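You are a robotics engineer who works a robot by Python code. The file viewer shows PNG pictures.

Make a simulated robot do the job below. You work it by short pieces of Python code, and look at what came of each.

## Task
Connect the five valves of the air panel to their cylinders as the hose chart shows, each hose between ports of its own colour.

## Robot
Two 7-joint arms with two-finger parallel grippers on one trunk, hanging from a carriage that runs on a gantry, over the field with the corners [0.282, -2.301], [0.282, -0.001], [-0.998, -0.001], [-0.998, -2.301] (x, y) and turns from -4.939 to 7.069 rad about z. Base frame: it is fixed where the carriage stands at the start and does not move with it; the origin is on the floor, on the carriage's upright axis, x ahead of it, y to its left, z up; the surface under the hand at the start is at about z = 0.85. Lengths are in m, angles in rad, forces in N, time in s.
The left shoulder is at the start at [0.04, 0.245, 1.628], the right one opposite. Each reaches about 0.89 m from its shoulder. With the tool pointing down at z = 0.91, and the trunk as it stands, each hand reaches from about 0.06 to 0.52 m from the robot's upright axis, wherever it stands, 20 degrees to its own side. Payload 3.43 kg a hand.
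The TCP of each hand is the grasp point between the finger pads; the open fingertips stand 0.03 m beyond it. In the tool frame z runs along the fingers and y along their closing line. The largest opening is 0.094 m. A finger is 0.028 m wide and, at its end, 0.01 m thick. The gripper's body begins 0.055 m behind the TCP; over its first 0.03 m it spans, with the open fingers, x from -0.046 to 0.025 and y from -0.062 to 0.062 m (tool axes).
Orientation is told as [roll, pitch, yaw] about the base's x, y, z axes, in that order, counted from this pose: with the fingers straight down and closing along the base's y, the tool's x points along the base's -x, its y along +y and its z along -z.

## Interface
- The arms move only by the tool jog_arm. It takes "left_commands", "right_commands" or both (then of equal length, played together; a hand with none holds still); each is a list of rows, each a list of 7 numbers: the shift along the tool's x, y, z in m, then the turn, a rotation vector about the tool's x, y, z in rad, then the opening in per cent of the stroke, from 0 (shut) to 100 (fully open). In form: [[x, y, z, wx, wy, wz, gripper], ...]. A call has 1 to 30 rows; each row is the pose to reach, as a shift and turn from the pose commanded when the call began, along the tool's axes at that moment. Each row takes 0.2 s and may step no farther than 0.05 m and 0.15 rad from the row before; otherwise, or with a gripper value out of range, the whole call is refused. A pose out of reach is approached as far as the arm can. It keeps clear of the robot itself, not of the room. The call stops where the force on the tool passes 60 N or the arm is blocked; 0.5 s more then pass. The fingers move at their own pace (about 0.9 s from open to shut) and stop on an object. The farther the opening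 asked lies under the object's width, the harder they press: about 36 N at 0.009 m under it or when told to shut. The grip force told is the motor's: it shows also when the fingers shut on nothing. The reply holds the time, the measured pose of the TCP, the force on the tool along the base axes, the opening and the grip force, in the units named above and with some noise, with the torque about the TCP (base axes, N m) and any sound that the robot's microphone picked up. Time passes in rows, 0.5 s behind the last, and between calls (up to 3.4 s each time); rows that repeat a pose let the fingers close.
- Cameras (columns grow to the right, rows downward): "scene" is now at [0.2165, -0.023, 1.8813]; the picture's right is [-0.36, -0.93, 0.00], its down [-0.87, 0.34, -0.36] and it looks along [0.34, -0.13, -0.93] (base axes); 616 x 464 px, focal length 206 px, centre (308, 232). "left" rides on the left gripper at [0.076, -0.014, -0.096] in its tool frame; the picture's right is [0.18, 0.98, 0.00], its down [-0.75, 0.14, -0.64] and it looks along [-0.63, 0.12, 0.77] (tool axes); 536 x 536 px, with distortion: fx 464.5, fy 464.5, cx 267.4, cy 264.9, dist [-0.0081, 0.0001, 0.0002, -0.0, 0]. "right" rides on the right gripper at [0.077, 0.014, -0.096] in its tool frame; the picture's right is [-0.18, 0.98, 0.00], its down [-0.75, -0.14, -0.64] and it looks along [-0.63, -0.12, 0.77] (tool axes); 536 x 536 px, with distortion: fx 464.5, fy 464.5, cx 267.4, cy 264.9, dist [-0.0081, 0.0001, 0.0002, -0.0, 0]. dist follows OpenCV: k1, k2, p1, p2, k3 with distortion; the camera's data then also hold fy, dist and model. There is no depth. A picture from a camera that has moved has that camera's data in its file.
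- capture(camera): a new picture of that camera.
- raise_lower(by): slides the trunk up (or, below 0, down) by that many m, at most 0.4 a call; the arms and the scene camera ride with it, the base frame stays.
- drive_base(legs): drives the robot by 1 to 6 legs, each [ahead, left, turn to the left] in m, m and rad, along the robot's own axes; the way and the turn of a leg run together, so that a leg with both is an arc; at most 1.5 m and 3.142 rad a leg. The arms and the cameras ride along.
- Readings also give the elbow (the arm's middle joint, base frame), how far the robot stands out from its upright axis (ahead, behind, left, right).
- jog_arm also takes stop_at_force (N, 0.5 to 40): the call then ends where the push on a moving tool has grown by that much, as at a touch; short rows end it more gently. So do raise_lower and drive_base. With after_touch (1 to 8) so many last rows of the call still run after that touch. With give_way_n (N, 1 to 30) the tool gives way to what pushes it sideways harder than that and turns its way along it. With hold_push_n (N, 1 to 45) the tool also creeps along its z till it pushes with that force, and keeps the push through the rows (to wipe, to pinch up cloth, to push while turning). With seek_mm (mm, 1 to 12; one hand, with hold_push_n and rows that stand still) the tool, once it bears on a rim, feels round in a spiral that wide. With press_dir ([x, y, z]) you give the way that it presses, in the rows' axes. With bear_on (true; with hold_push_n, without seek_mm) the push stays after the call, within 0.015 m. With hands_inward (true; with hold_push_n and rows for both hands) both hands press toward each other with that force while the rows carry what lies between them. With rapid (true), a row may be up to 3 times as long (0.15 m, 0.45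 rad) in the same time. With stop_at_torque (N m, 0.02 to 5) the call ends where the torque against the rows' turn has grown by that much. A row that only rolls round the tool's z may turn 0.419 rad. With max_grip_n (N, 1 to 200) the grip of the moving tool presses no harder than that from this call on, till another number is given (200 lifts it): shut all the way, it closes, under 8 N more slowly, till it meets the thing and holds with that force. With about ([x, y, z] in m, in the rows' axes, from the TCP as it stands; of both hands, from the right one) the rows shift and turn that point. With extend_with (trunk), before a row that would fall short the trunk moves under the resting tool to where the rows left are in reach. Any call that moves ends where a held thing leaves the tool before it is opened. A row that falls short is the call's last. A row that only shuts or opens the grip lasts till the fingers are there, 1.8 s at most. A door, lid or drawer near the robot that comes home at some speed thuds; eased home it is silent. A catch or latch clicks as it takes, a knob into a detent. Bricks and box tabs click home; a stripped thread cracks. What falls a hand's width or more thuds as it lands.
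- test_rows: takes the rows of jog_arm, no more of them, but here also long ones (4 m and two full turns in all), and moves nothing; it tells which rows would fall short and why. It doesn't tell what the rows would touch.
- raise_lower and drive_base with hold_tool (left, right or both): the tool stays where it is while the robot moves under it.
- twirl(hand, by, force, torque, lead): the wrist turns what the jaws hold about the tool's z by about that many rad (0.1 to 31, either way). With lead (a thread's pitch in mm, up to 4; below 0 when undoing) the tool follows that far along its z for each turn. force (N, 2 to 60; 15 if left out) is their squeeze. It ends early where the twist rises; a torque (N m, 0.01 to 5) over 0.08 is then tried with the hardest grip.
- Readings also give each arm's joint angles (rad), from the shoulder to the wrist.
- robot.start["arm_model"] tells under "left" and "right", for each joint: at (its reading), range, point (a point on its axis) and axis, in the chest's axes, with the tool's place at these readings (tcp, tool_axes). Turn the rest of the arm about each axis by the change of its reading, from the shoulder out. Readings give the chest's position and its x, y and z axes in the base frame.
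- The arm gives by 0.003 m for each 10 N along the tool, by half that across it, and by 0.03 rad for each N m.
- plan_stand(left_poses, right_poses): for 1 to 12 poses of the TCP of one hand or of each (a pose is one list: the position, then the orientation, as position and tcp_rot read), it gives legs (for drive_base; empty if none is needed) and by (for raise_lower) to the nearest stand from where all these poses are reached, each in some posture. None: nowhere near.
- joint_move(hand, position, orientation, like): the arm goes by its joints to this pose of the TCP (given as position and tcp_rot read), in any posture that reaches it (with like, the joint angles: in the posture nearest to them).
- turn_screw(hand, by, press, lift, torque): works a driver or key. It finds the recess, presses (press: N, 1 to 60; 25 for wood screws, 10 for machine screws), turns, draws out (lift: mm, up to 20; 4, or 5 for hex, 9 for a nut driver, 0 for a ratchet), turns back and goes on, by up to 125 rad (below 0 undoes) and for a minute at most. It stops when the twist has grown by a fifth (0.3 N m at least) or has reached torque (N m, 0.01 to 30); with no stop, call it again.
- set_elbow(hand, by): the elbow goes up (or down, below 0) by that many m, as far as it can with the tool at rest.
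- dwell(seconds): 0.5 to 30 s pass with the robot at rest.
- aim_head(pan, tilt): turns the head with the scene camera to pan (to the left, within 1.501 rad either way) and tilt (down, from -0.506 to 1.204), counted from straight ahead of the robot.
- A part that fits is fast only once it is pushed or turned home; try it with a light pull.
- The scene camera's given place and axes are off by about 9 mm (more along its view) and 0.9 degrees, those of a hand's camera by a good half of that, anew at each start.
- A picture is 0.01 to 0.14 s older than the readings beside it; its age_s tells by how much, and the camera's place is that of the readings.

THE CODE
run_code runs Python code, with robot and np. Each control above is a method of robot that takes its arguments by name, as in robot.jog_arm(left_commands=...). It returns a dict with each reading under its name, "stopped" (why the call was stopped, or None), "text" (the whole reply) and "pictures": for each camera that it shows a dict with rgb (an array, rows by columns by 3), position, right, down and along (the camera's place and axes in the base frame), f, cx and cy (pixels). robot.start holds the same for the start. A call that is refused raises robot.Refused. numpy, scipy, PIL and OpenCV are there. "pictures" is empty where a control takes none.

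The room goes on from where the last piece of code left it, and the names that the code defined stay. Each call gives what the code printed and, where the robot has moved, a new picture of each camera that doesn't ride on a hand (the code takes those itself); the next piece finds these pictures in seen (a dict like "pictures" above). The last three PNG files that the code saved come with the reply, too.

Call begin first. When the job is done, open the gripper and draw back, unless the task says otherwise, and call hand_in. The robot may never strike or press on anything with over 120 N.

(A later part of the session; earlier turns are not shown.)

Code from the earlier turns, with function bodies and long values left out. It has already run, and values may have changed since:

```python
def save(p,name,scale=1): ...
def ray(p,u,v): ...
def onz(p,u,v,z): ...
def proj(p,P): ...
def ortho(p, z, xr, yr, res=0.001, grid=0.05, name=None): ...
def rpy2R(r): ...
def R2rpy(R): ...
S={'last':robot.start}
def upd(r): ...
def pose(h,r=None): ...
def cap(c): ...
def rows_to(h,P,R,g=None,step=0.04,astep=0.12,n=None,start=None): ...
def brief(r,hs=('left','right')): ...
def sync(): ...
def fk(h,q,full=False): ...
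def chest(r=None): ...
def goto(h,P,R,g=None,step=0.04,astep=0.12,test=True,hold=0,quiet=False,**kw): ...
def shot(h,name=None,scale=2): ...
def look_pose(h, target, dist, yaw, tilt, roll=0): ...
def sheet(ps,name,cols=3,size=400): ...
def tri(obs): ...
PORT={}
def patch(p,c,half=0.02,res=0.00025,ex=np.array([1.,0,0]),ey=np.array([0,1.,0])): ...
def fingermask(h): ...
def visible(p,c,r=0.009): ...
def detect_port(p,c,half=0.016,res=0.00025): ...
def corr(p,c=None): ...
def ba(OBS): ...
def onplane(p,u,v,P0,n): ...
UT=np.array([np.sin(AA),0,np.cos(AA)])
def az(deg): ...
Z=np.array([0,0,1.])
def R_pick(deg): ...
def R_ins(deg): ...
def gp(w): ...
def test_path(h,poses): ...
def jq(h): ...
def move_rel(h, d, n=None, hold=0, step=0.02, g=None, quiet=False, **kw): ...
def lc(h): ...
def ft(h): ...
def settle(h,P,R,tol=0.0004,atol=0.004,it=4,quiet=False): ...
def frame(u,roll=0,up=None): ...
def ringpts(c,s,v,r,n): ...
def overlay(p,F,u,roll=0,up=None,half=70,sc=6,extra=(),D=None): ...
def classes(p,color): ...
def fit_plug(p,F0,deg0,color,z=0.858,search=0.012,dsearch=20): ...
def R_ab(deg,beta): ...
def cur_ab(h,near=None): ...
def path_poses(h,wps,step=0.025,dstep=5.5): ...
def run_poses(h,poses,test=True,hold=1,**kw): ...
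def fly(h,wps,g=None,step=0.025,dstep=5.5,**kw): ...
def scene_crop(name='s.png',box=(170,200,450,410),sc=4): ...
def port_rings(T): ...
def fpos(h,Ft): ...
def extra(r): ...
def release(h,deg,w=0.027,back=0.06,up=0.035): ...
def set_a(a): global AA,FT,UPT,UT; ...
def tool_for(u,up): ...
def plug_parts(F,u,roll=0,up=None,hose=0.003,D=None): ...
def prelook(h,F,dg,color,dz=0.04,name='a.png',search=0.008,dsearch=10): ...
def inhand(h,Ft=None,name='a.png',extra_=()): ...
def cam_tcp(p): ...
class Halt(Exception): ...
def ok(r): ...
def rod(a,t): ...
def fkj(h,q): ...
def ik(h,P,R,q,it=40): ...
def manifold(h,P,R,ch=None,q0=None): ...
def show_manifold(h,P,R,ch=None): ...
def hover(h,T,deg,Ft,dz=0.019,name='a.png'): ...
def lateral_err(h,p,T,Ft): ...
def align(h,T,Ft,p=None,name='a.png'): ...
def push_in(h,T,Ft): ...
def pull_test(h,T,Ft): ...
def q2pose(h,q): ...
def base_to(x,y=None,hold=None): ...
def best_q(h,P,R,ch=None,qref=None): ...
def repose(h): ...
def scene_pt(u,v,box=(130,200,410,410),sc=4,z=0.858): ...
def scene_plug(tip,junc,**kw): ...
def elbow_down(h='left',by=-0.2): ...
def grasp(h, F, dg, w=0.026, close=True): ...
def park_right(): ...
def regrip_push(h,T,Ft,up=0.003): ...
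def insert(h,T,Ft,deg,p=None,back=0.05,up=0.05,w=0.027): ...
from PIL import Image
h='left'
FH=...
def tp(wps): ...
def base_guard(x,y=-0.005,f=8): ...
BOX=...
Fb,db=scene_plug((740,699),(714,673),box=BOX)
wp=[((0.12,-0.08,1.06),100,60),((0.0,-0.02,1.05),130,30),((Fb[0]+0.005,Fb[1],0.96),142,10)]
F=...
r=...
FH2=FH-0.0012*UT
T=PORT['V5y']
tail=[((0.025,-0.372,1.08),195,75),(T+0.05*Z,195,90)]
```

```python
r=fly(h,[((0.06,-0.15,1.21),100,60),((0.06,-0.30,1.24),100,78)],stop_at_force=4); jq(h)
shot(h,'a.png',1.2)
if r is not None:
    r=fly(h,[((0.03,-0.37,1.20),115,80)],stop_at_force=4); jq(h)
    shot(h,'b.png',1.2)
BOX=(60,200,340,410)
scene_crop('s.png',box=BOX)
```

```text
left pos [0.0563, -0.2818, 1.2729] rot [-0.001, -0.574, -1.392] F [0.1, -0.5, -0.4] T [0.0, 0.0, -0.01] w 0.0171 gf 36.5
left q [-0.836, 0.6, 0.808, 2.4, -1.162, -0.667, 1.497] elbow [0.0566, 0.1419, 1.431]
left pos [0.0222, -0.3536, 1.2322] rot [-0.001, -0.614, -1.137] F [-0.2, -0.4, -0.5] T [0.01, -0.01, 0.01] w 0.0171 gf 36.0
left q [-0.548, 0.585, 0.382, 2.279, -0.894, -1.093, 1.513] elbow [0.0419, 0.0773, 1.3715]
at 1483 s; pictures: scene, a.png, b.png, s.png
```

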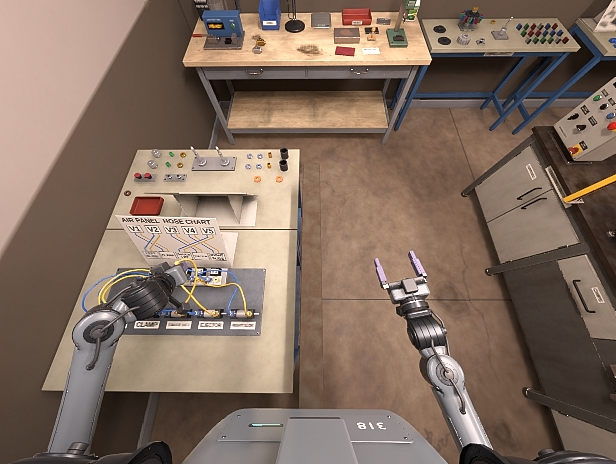

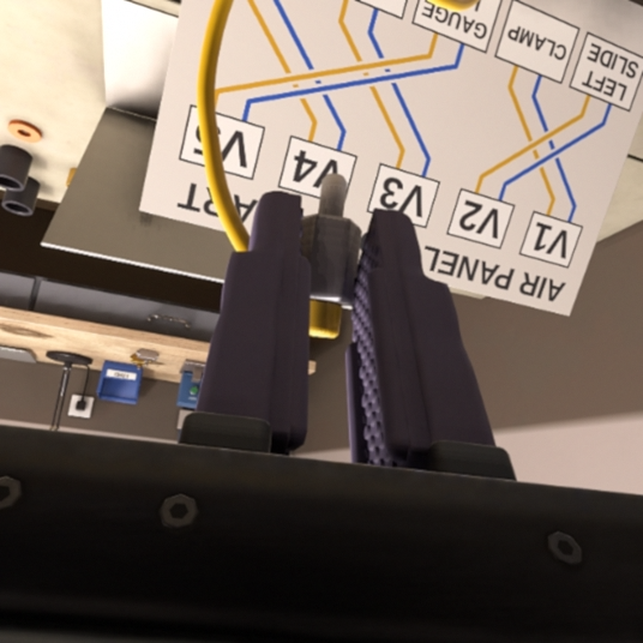

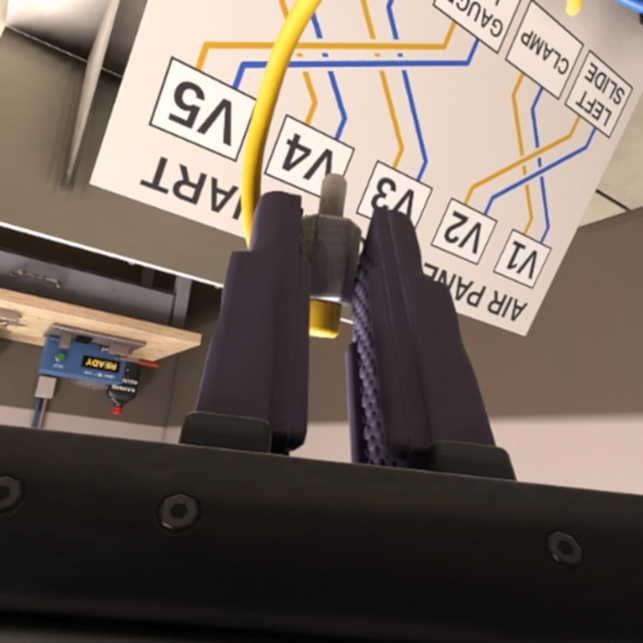

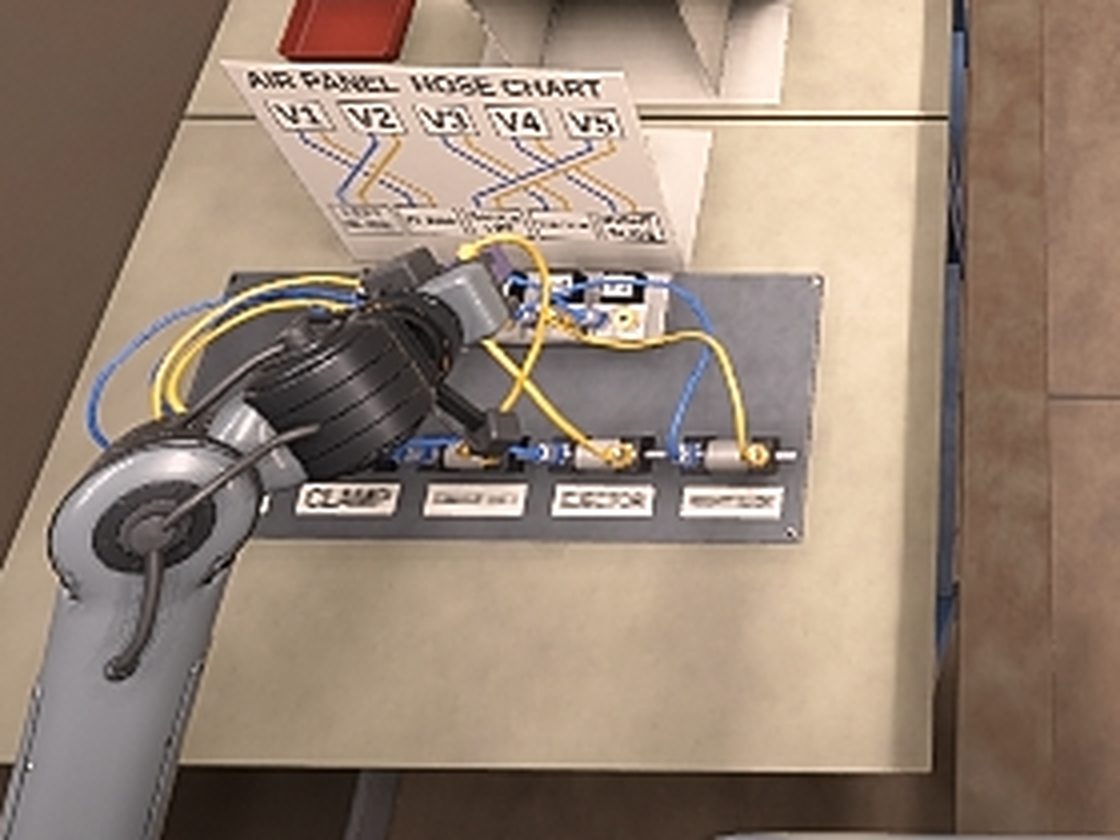

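```python
wp=[((-0.05,-0.385,1.165),140,70),((-0.09,-0.39,1.10),185,65)]
tp(wp)
r=fly(h,wp,stop_at_force=4); jq(h)
shot(h,'b.png',1.2); scene_crop('s.png',box=BOX)
```

```text
14 every row is in reach
left pos [-0.1006, -0.3896, 1.1382] rot [0.002, -0.348, 0.084] F [0.0, 0.5, -0.6] T [0.0, 0.01, 0.02] w 0.0171 gf 36.0
left q [-0.045, 0.115, 0.024, 1.817, -0.805, -1.892, 2.41] elbow [-0.1144, -0.0597, 1.2861]
at 1490 s; pictures: scene, b.png, s.png
```

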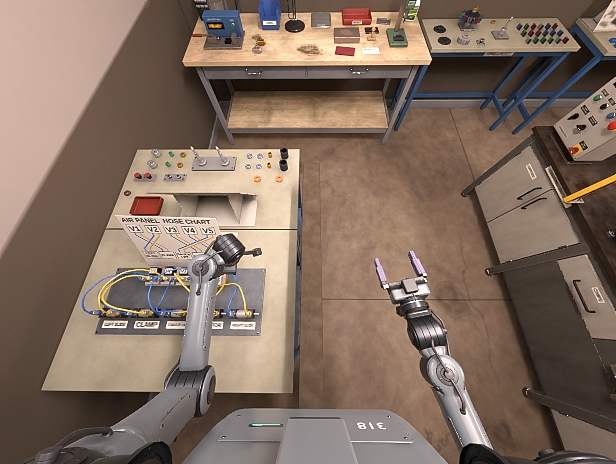

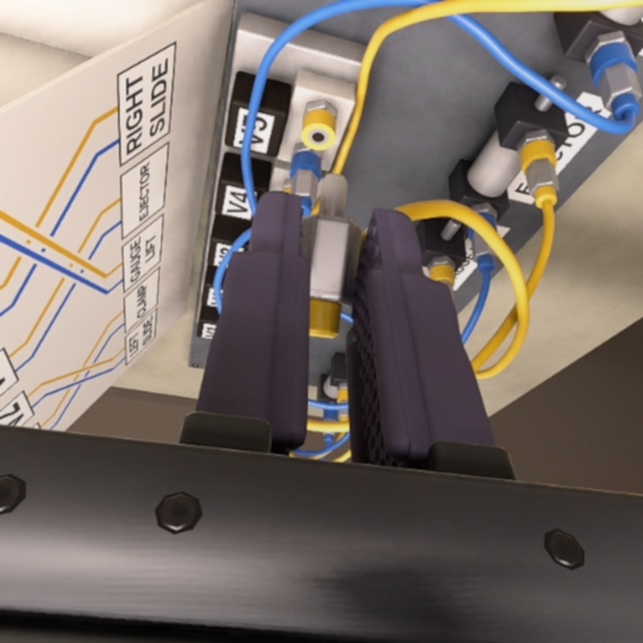

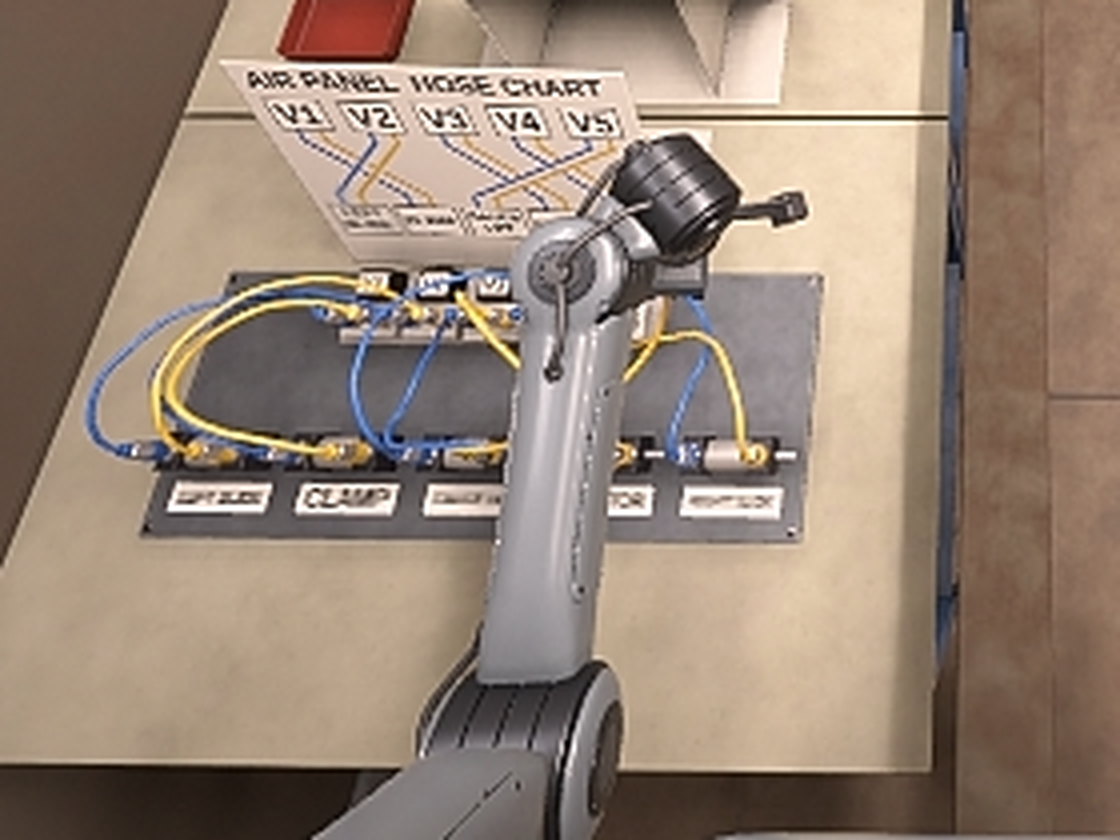

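```python
r=fly(h,[((-0.02,-0.375,1.03),193,85),((0.025,-0.371,0.985),195,90),(T+0.04*Z,195,90)],stop_at_force=4); jq(h)
shot(h,'b.png',1.2)
if r is not None:
    p=hover(h,T+np.array([0,0.0012,0]),195,FH2); jq(h); print(S['last']['left_contact_force'])
scene_crop('s.png',box=BOX)
```

```text
left pos [0.0139, -0.3782, 0.992] rot [0.003, -0.786, 0.259] F [-0.1, 0.6, 0.0] T [0.0, 0.02, 0.01] w 0.0171 gf 35.5
left q [0.23, 0.496, -0.695, 1.143, -0.33, -1.607, 2.663] elbow [-0.0065, -0.1376, 1.3295]
settle 1 [0.1 0.6 0.9] [ 0.005 -0.    -0.005]
left q [0.265, 0.466, -0.756, 1.038, -0.295, -1.543, 2.663] elbow [-0.0212, -0.1472, 1.3289]
[0.2, -1.2, -0.9]
at 1500 s; pictures: scene, b.png, a.png, s.png
```

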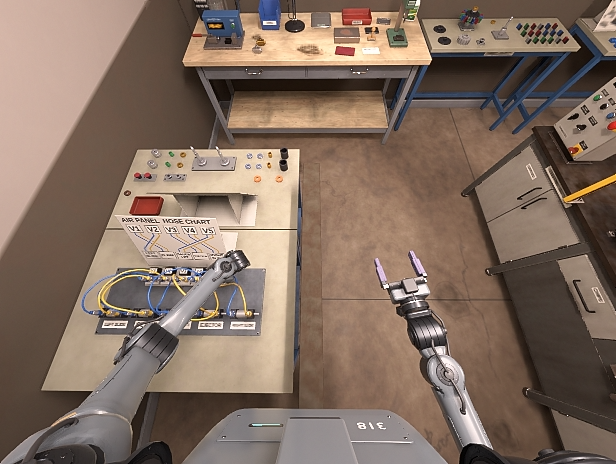

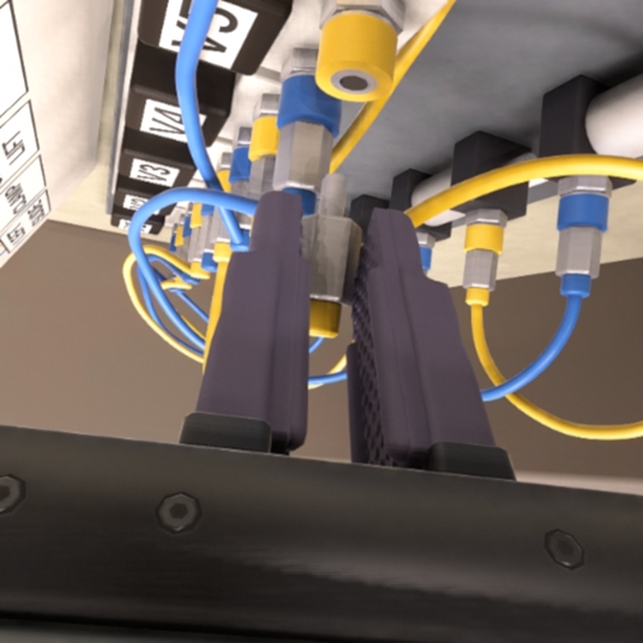

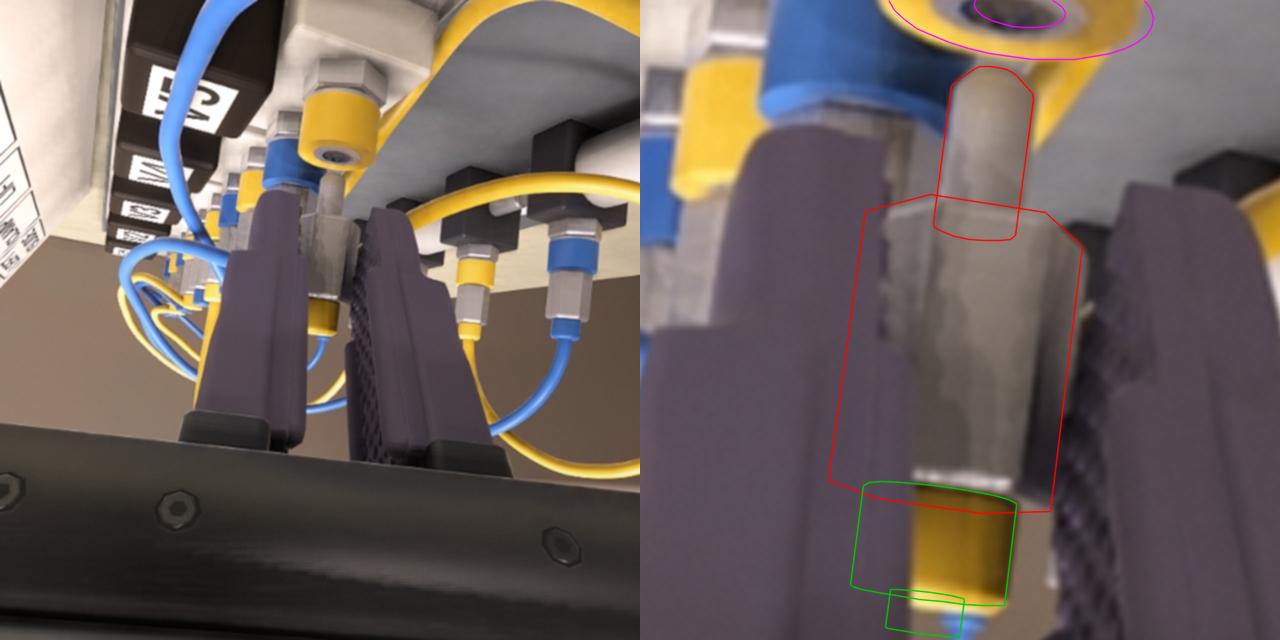

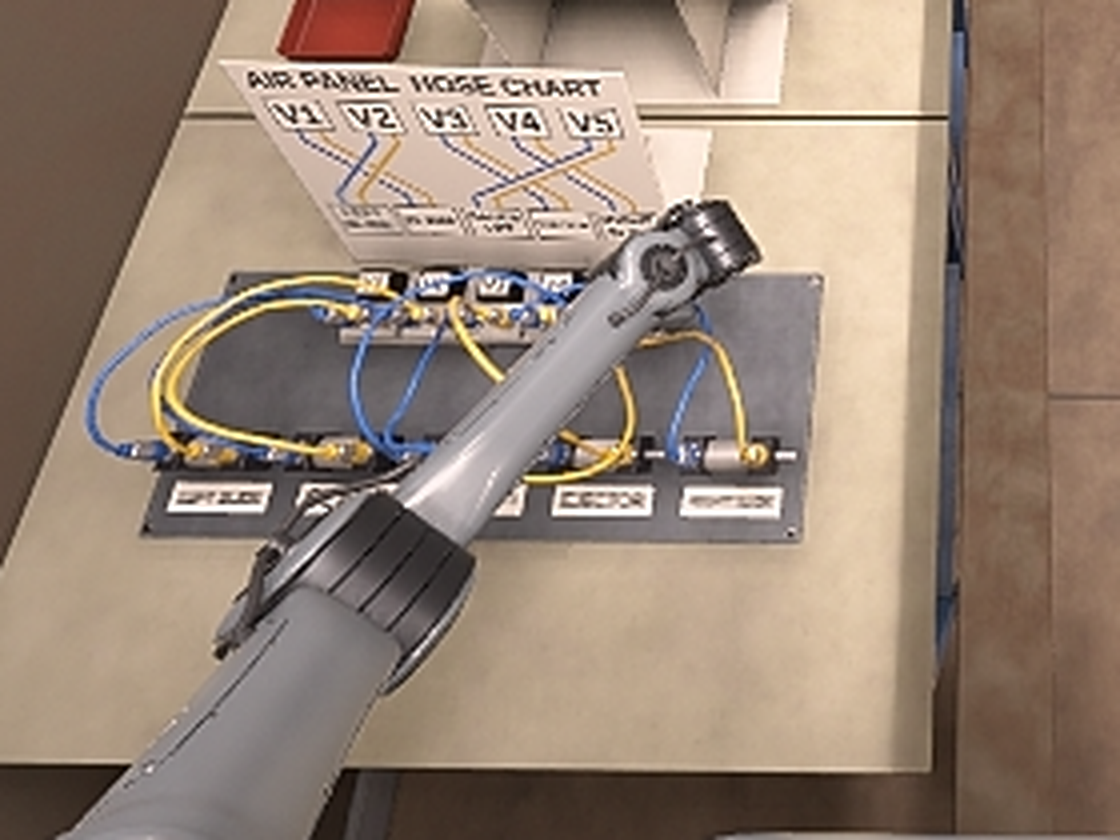

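```python
insert(h,T+np.array([0,0.0012,0]),FH2,195,p,back=0.04,up=0.055)
scene_crop('s.png',box=BOX)
```

```text
lat vis 0.2 (score 57, px off [-3.8  1.3]) pic 1.4 tcp -0.6 | depth pic -0.4 tcp 0.4 | z 20.0
first stop [-0.7 -0.3  8. ] [0.0, 0.4, -0.4]
   [-0.7 -0.3  8. ] [-2.0, 1.3, 4.7] [0.07, 0.02, 0.02]
   [-0.6 -0.3  7.9] [-3.6, 1.3, 7.3] [0.13, -0.03, 0.1]
   [-0.6 -0.5  6.3] [-1.6, 2.8, 9.2] [0.15, -0.15, 0.07]
   [-0.6 -0.9  5.4] [-3.4, 3.3, 12.4] [0.21, -0.19, 0.12]
   [-0.5 -0.9  5. ] [-1.0, 3.1, 13.7] [0.17, -0.28, 0.06]
   [-0.5 -0.2  2.1] [-2.3, 2.3, 12.4] [0.18, -0.21, 0.08]
  > heard: snap
   [ 0.3 -0.1  1.3] [-1.4, 3.0, 11.9] [0.2, -0.22, 0.07]
   [ 0.3 -0.3  1. ] [-2.5, 4.1, 16.3] [0.19, -0.29, 0.09]
snap True
pull -7.7 [ 0.3 -0.   1.1]
eased [-0.1, -0.7, -0.8]
held True
left pos [-0.0267, -0.3881, 1.0081] rot [0.007, -0.785, 0.253] F [0.2, 0.4, -0.2] T [0.02, 0.0, 0.01] w 0.0271 gf 0.0
at 1516 s; pictures: scene, a.png, b.png, s.png
```

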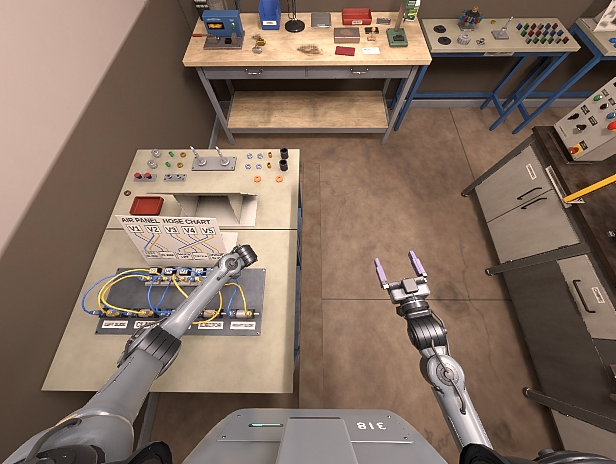

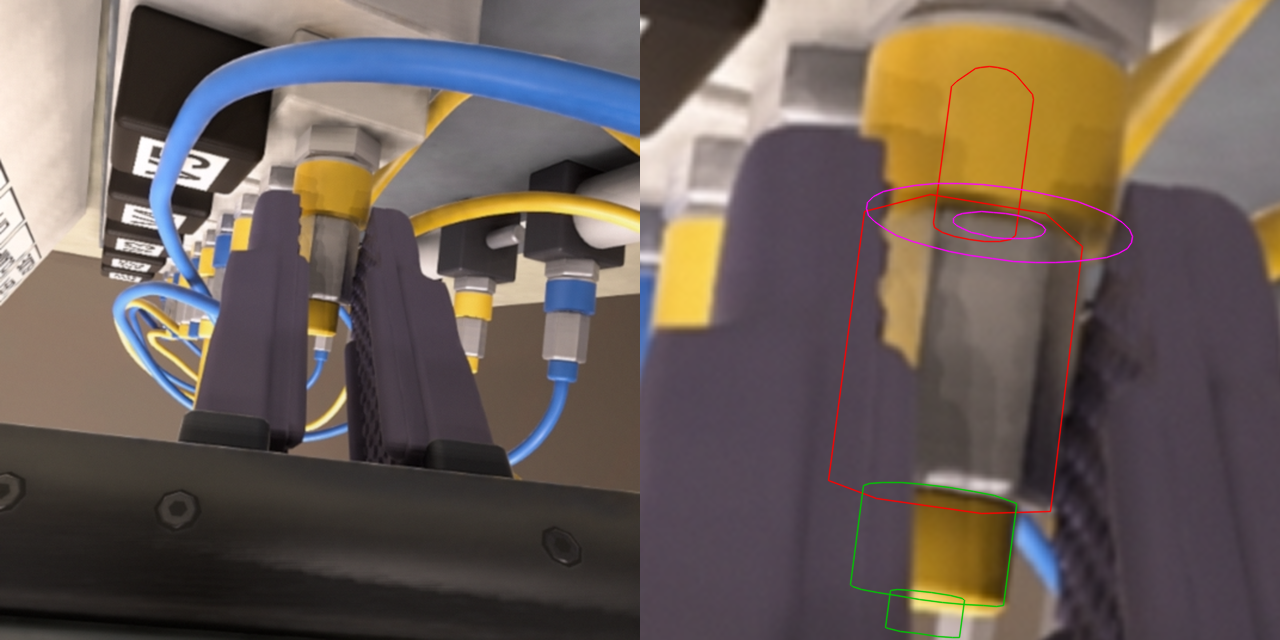

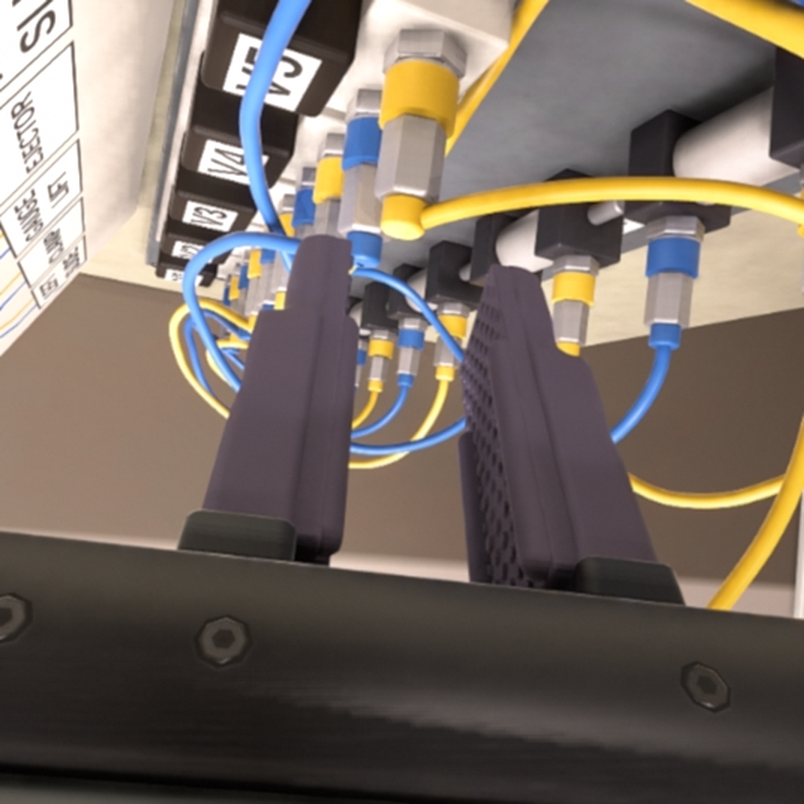

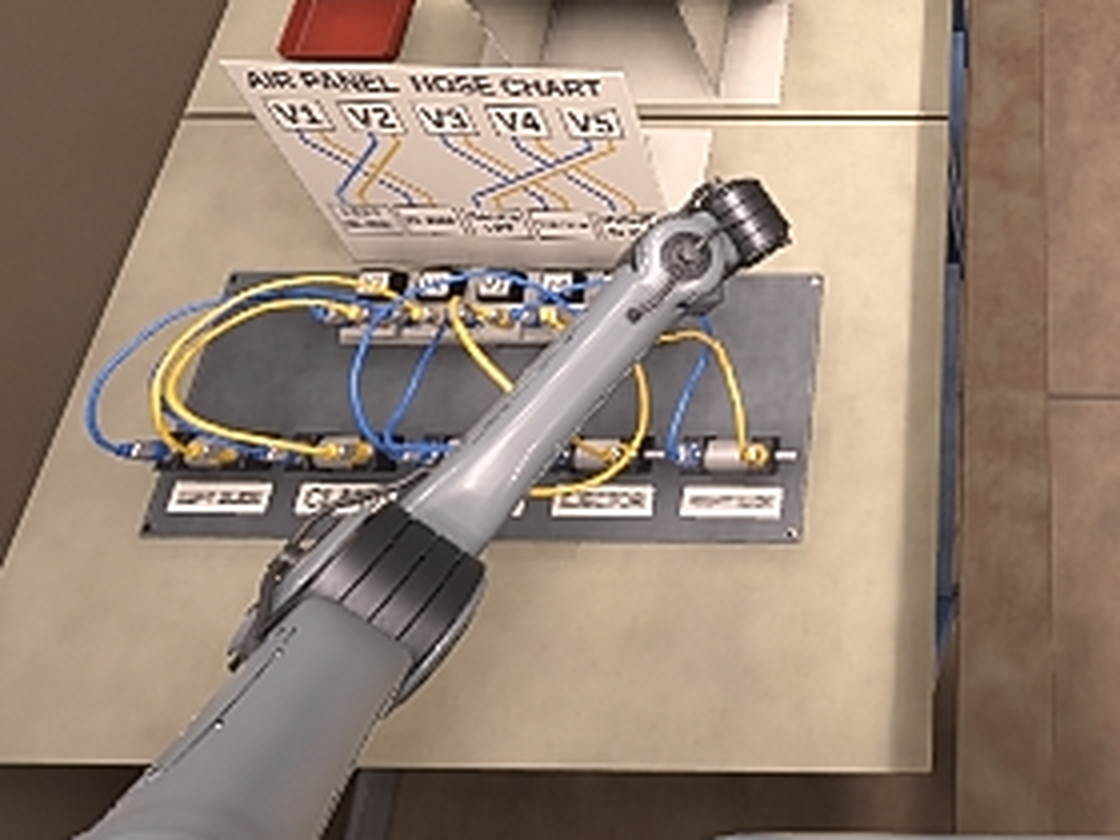

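```python
r=fly(h,[((-0.02,-0.37,1.09),180,75),((-0.04,-0.30,1.14),130,70),((-0.05,-0.16,1.13),100,70),((-0.08,-0.08,1.03),92,80)],g=40); jq(h)
views=[]
if r is not None:
    elbow_down()
    r=fly(h,[((-0.09,-0.10,0.965),90,90)],g=100,hold=5)
    for bx in [None,-0.255,-0.11,0.02]:
        if bx is not None:
            if S['last']['left_elbow'][0]-S['last']['robot x, y, heading'][0]+bx>0.55: print('elbow too far out'); break
            base_to(bx,-0.005)
        upd(robot.dwell(seconds=0.5)); views.append(shot(h)); print(fpos(h,FH).round(3))
    ims=[np.rot90(v['rgb'],2) for v in views]
    sheet(ims[:2],'a.png',cols=2,size=800); sheet(ims[2:],'b.png',cols=2,size=800)
```

```text
left pos [-0.08, -0.0593, 1.0642] rot [-0.001, -0.613, -1.534] F [-0.1, -0.2, -0.8] T [-0.03, 0.0, -0.01] w 0.0378 gf 0.1
left q [-0.873, 1.018, -0.956, 1.998, 0.956, -0.319, 0.696] elbow [0.1217, 0.0978, 1.4802]
left q [0.087, 1.025, -2.208, 1.936, 1.443, -0.567, 0.887] elbow [0.1239, -0.037, 1.4243]
left pos [-0.0906, -0.0772, 0.9933] rot [0.001, -0.784, -1.568] F [-1.2, -0.2, 0.4] T [0.04, 0.03, 0.0] w 0.0934 gf 0.1
[-0.09  -0.102  0.964]
base [-0.2539, -0.0029, -1.559] None
[ 0.055 -0.103  0.964]
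base [-0.1118, -0.0087, -1.567] None
[ 0.198 -0.107  0.963]
base [0.0203, -0.007, -1.562] None
[ 0.33  -0.101  0.964]
at 1533 s; pictures: scene, a.png, b.png
```

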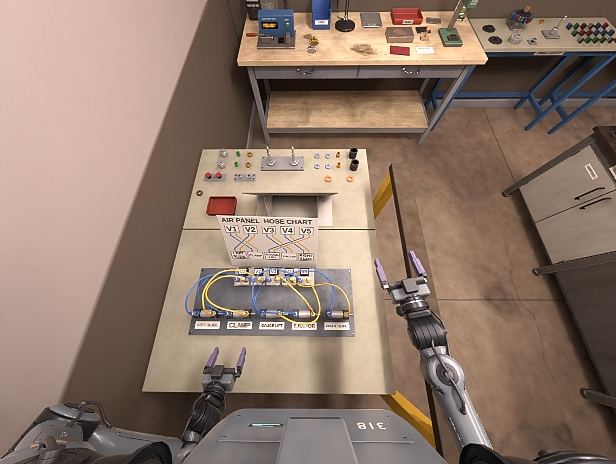

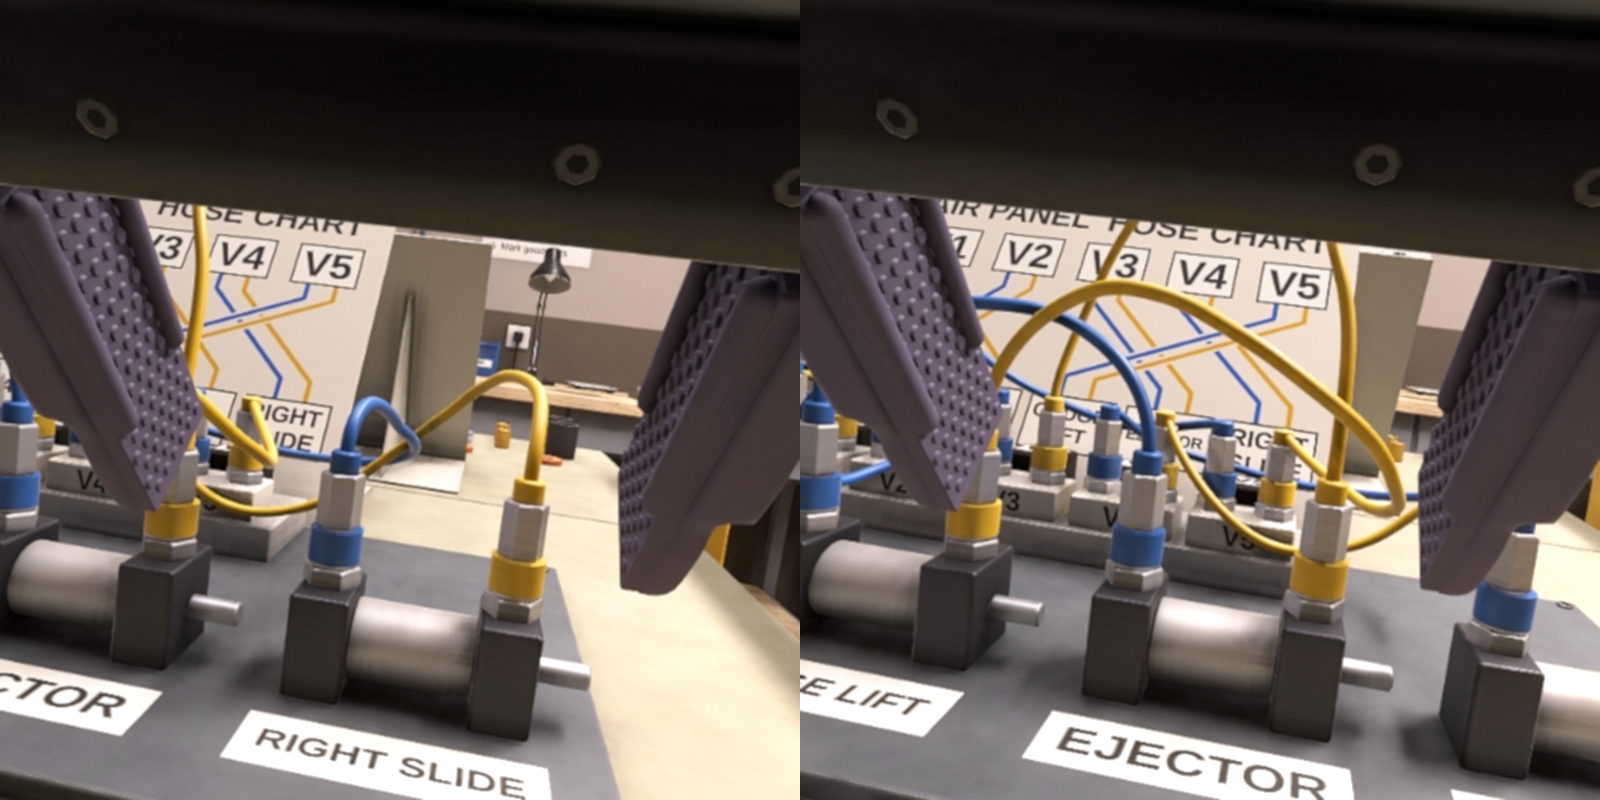

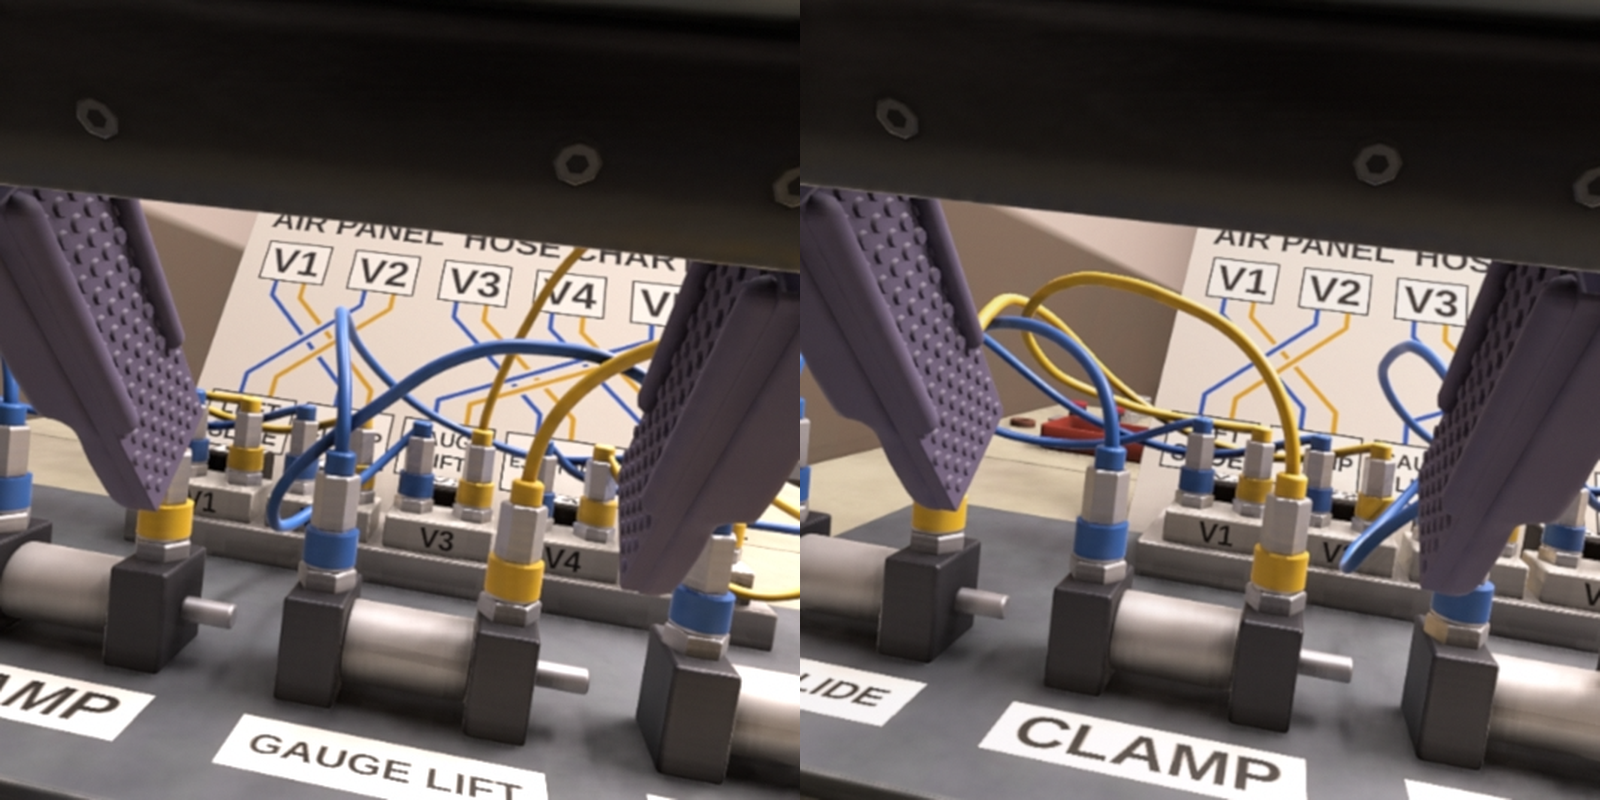

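```python
base_to(-0.08,-0.005); jq(h)
r=fly(h,[((0.40,-0.11,0.97),125,90)],hold=4); jq(h)
v1=shot(h)
r=fly(h,[((0.25,-0.10,0.985),90,90)],hold=4); jq(h)
v2=shot(h)
sheet([np.rot90(v1['rgb'],2),np.rot90(v2['rgb'],2)],'a.png',cols=2,size=800)
def crop(v,box,sc): 
    im=Image.fromarray(np.rot90(v['rgb'],2).copy()).crop(box); return np.array(im.resize((im.width*sc,im.height*sc),Image.LANCZOS))
rows=[crop(v,(120,240,440,380),4) for v in (views[3],views[2],views[1])]
Image.fromarray(np.vstack(rows)).save('b.png')
```

```text
base [-0.0828, -0.003, -1.565] None
left q [-0.094, 0.84, -1.955, 1.527, 1.381, -0.429, 1.011] elbow [0.3999, -0.0035, 1.3822]
left pos [0.386, -0.0895, 0.9992] rot [0.0, -0.789, -0.958] F [0.2, -1.4, 0.0] T [0.02, -0.01, -0.05] w 0.0934 gf 0.0
left q [-0.335, 1.005, -1.478, 1.538, 1.223, -0.627, 1.457] elbow [0.4346, 0.0265, 1.4269]
left pos [0.2496, -0.077, 1.0154] rot [0.0, -0.784, -1.573] F [-0.4, -0.3, -0.3] T [-0.04, -0.02, 0.01] w 0.0934 gf 0.1
left q [-0.349, 0.955, -1.58, 1.644, 1.229, -0.269, 0.925] elbow [0.4237, 0.0372, 1.4177]
at 1539 s; pictures: scene, a.png, b.png
```

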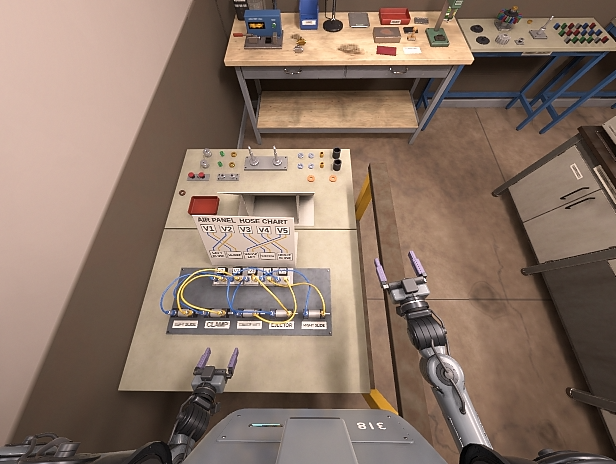

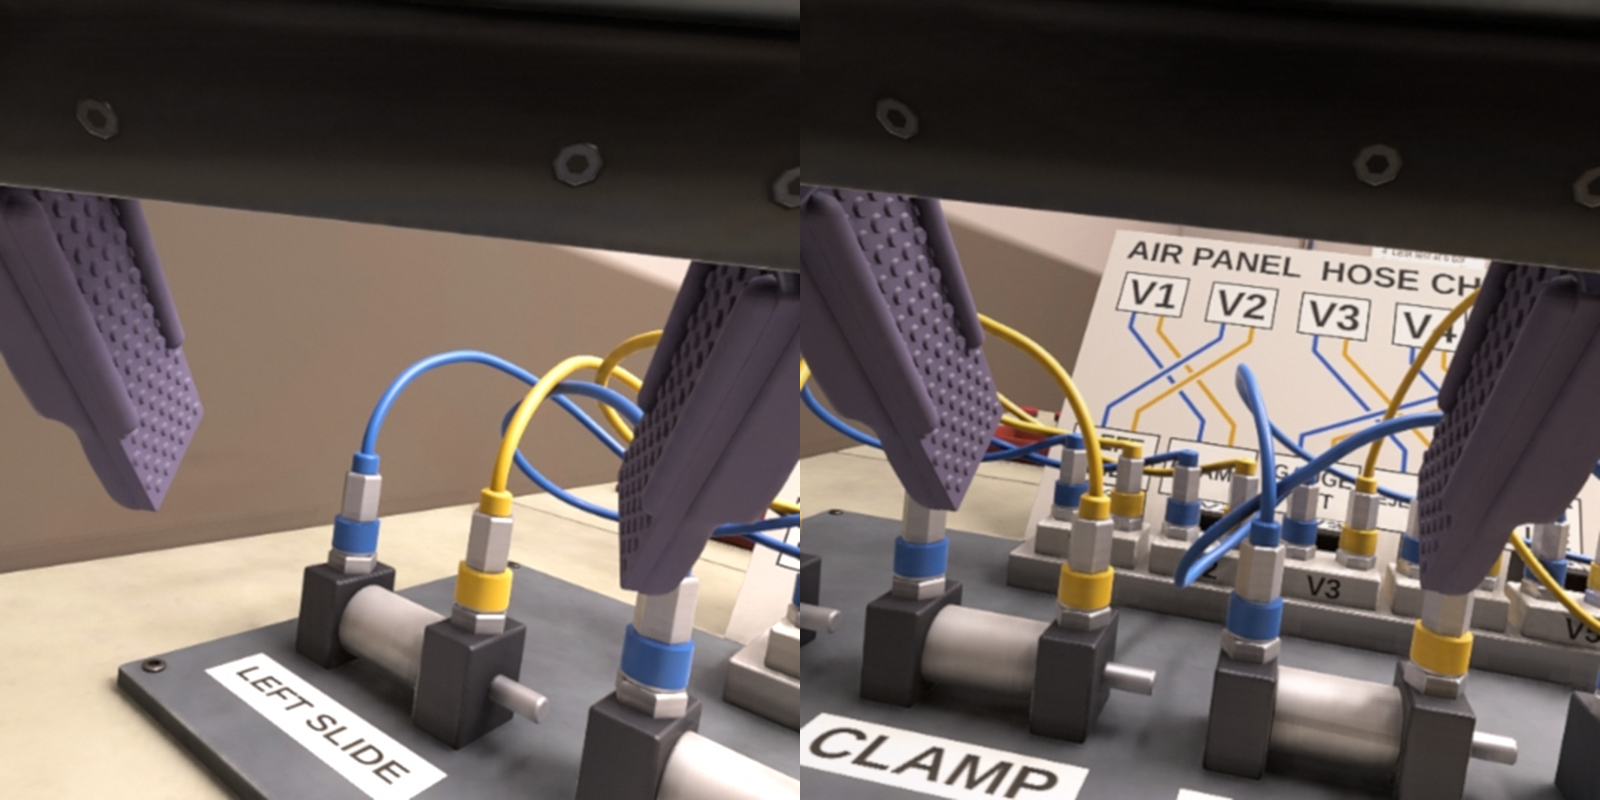

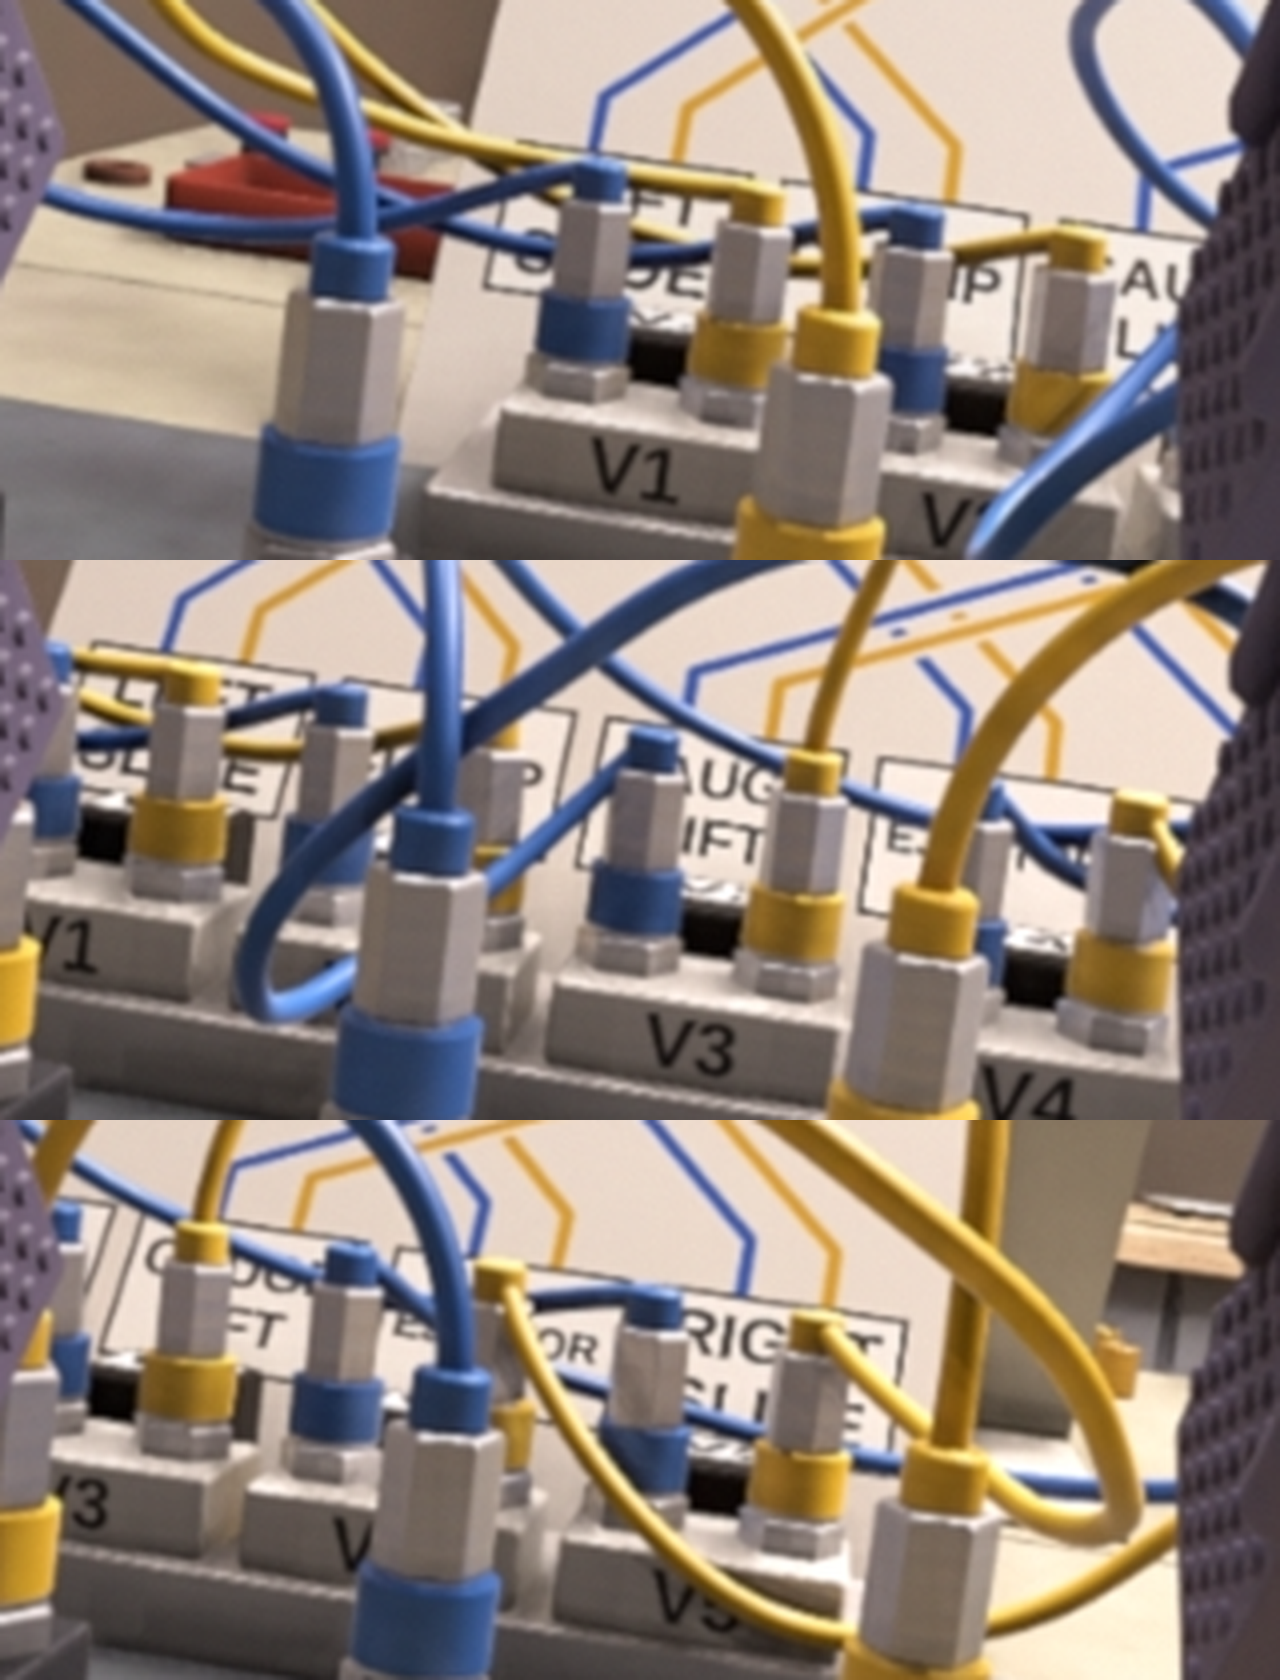

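```python
r=fly(h,[((0.25,-0.02,1.12),90,65)],g=100); jq(h)
base_to(-0.45,-0.005)
r=upd(robot.dwell(seconds=4)); print(r['text'])
scene_crop('s.png',box=(50,190,300,400),sc=5)
```

```text
left pos [0.2512, -0.0089, 1.1552] rot [0.003, -0.349, -1.571] F [0.0, 0.0, 0.4] T [-0.02, 0.03, 0.01] w 0.0934 gf 0.1
left q [-0.469, 1.388, -1.662, 2.356, 1.166, -0.539, 0.716] elbow [0.4917, 0.0062, 1.546]
base [-0.4471, -0.0004, -1.568] None
time_s: 1547.2
left_position: [-0.1147, -0.0133, 1.1556]
left_tcp_rot: [0.001, -0.351, -1.576]
left_contact_force: [-0.1, -0.1, -0.7]
left_mean force: [-0.02, -0.09, -0.01]
left_torque: [-0.04, 0.01, -0.01]
left_grip_width: 0.0934
left_grasp_force: 0.0
left_joint angles: [-0.469, 1.386, -1.662, 2.354, 1.166, -0.539, 0.716]
left_elbow: [0.1242, 0.0019, 1.5423]
right_position: [-0.7029, -0.3648, 1.2557]
right_tcp_rot: [-0.625, -1.28, -0.78]
right_contact_force: [0.9, -0.4, -0.1]
right_mean force: [0.09, 0.01, -0.04]
right_torque: [-0.02, 0.01, 0.0]
right_grip_width: 0.0941
right_grasp_force: 0.1
right_joint angles: [-0.803, 0.283, -0.01, 2.262, 0.026, -0.112, 0.023]
right_elbow: [-0.7874, 0.1707, 1.3782]
trunk travel left (down, up): [-0.778, 0.003]
robot x, y, heading: [-0.4476, -0.0004, -1.568]
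stands out: [0.402, 0.246, 0.644, 0.405]
chest position: [-0.4476, -0.0025, 1.6252]
chest axes: [[0.0016, -1.0, 0.0], [1.0, 0.0016, 0.0], [0.0, 0.0, 1.0]]
head pan, tilt: [0.0, 1.201]
stops so far: 3, the hardest at 68 N
at 1547 s; pictures: scene, s.png
```

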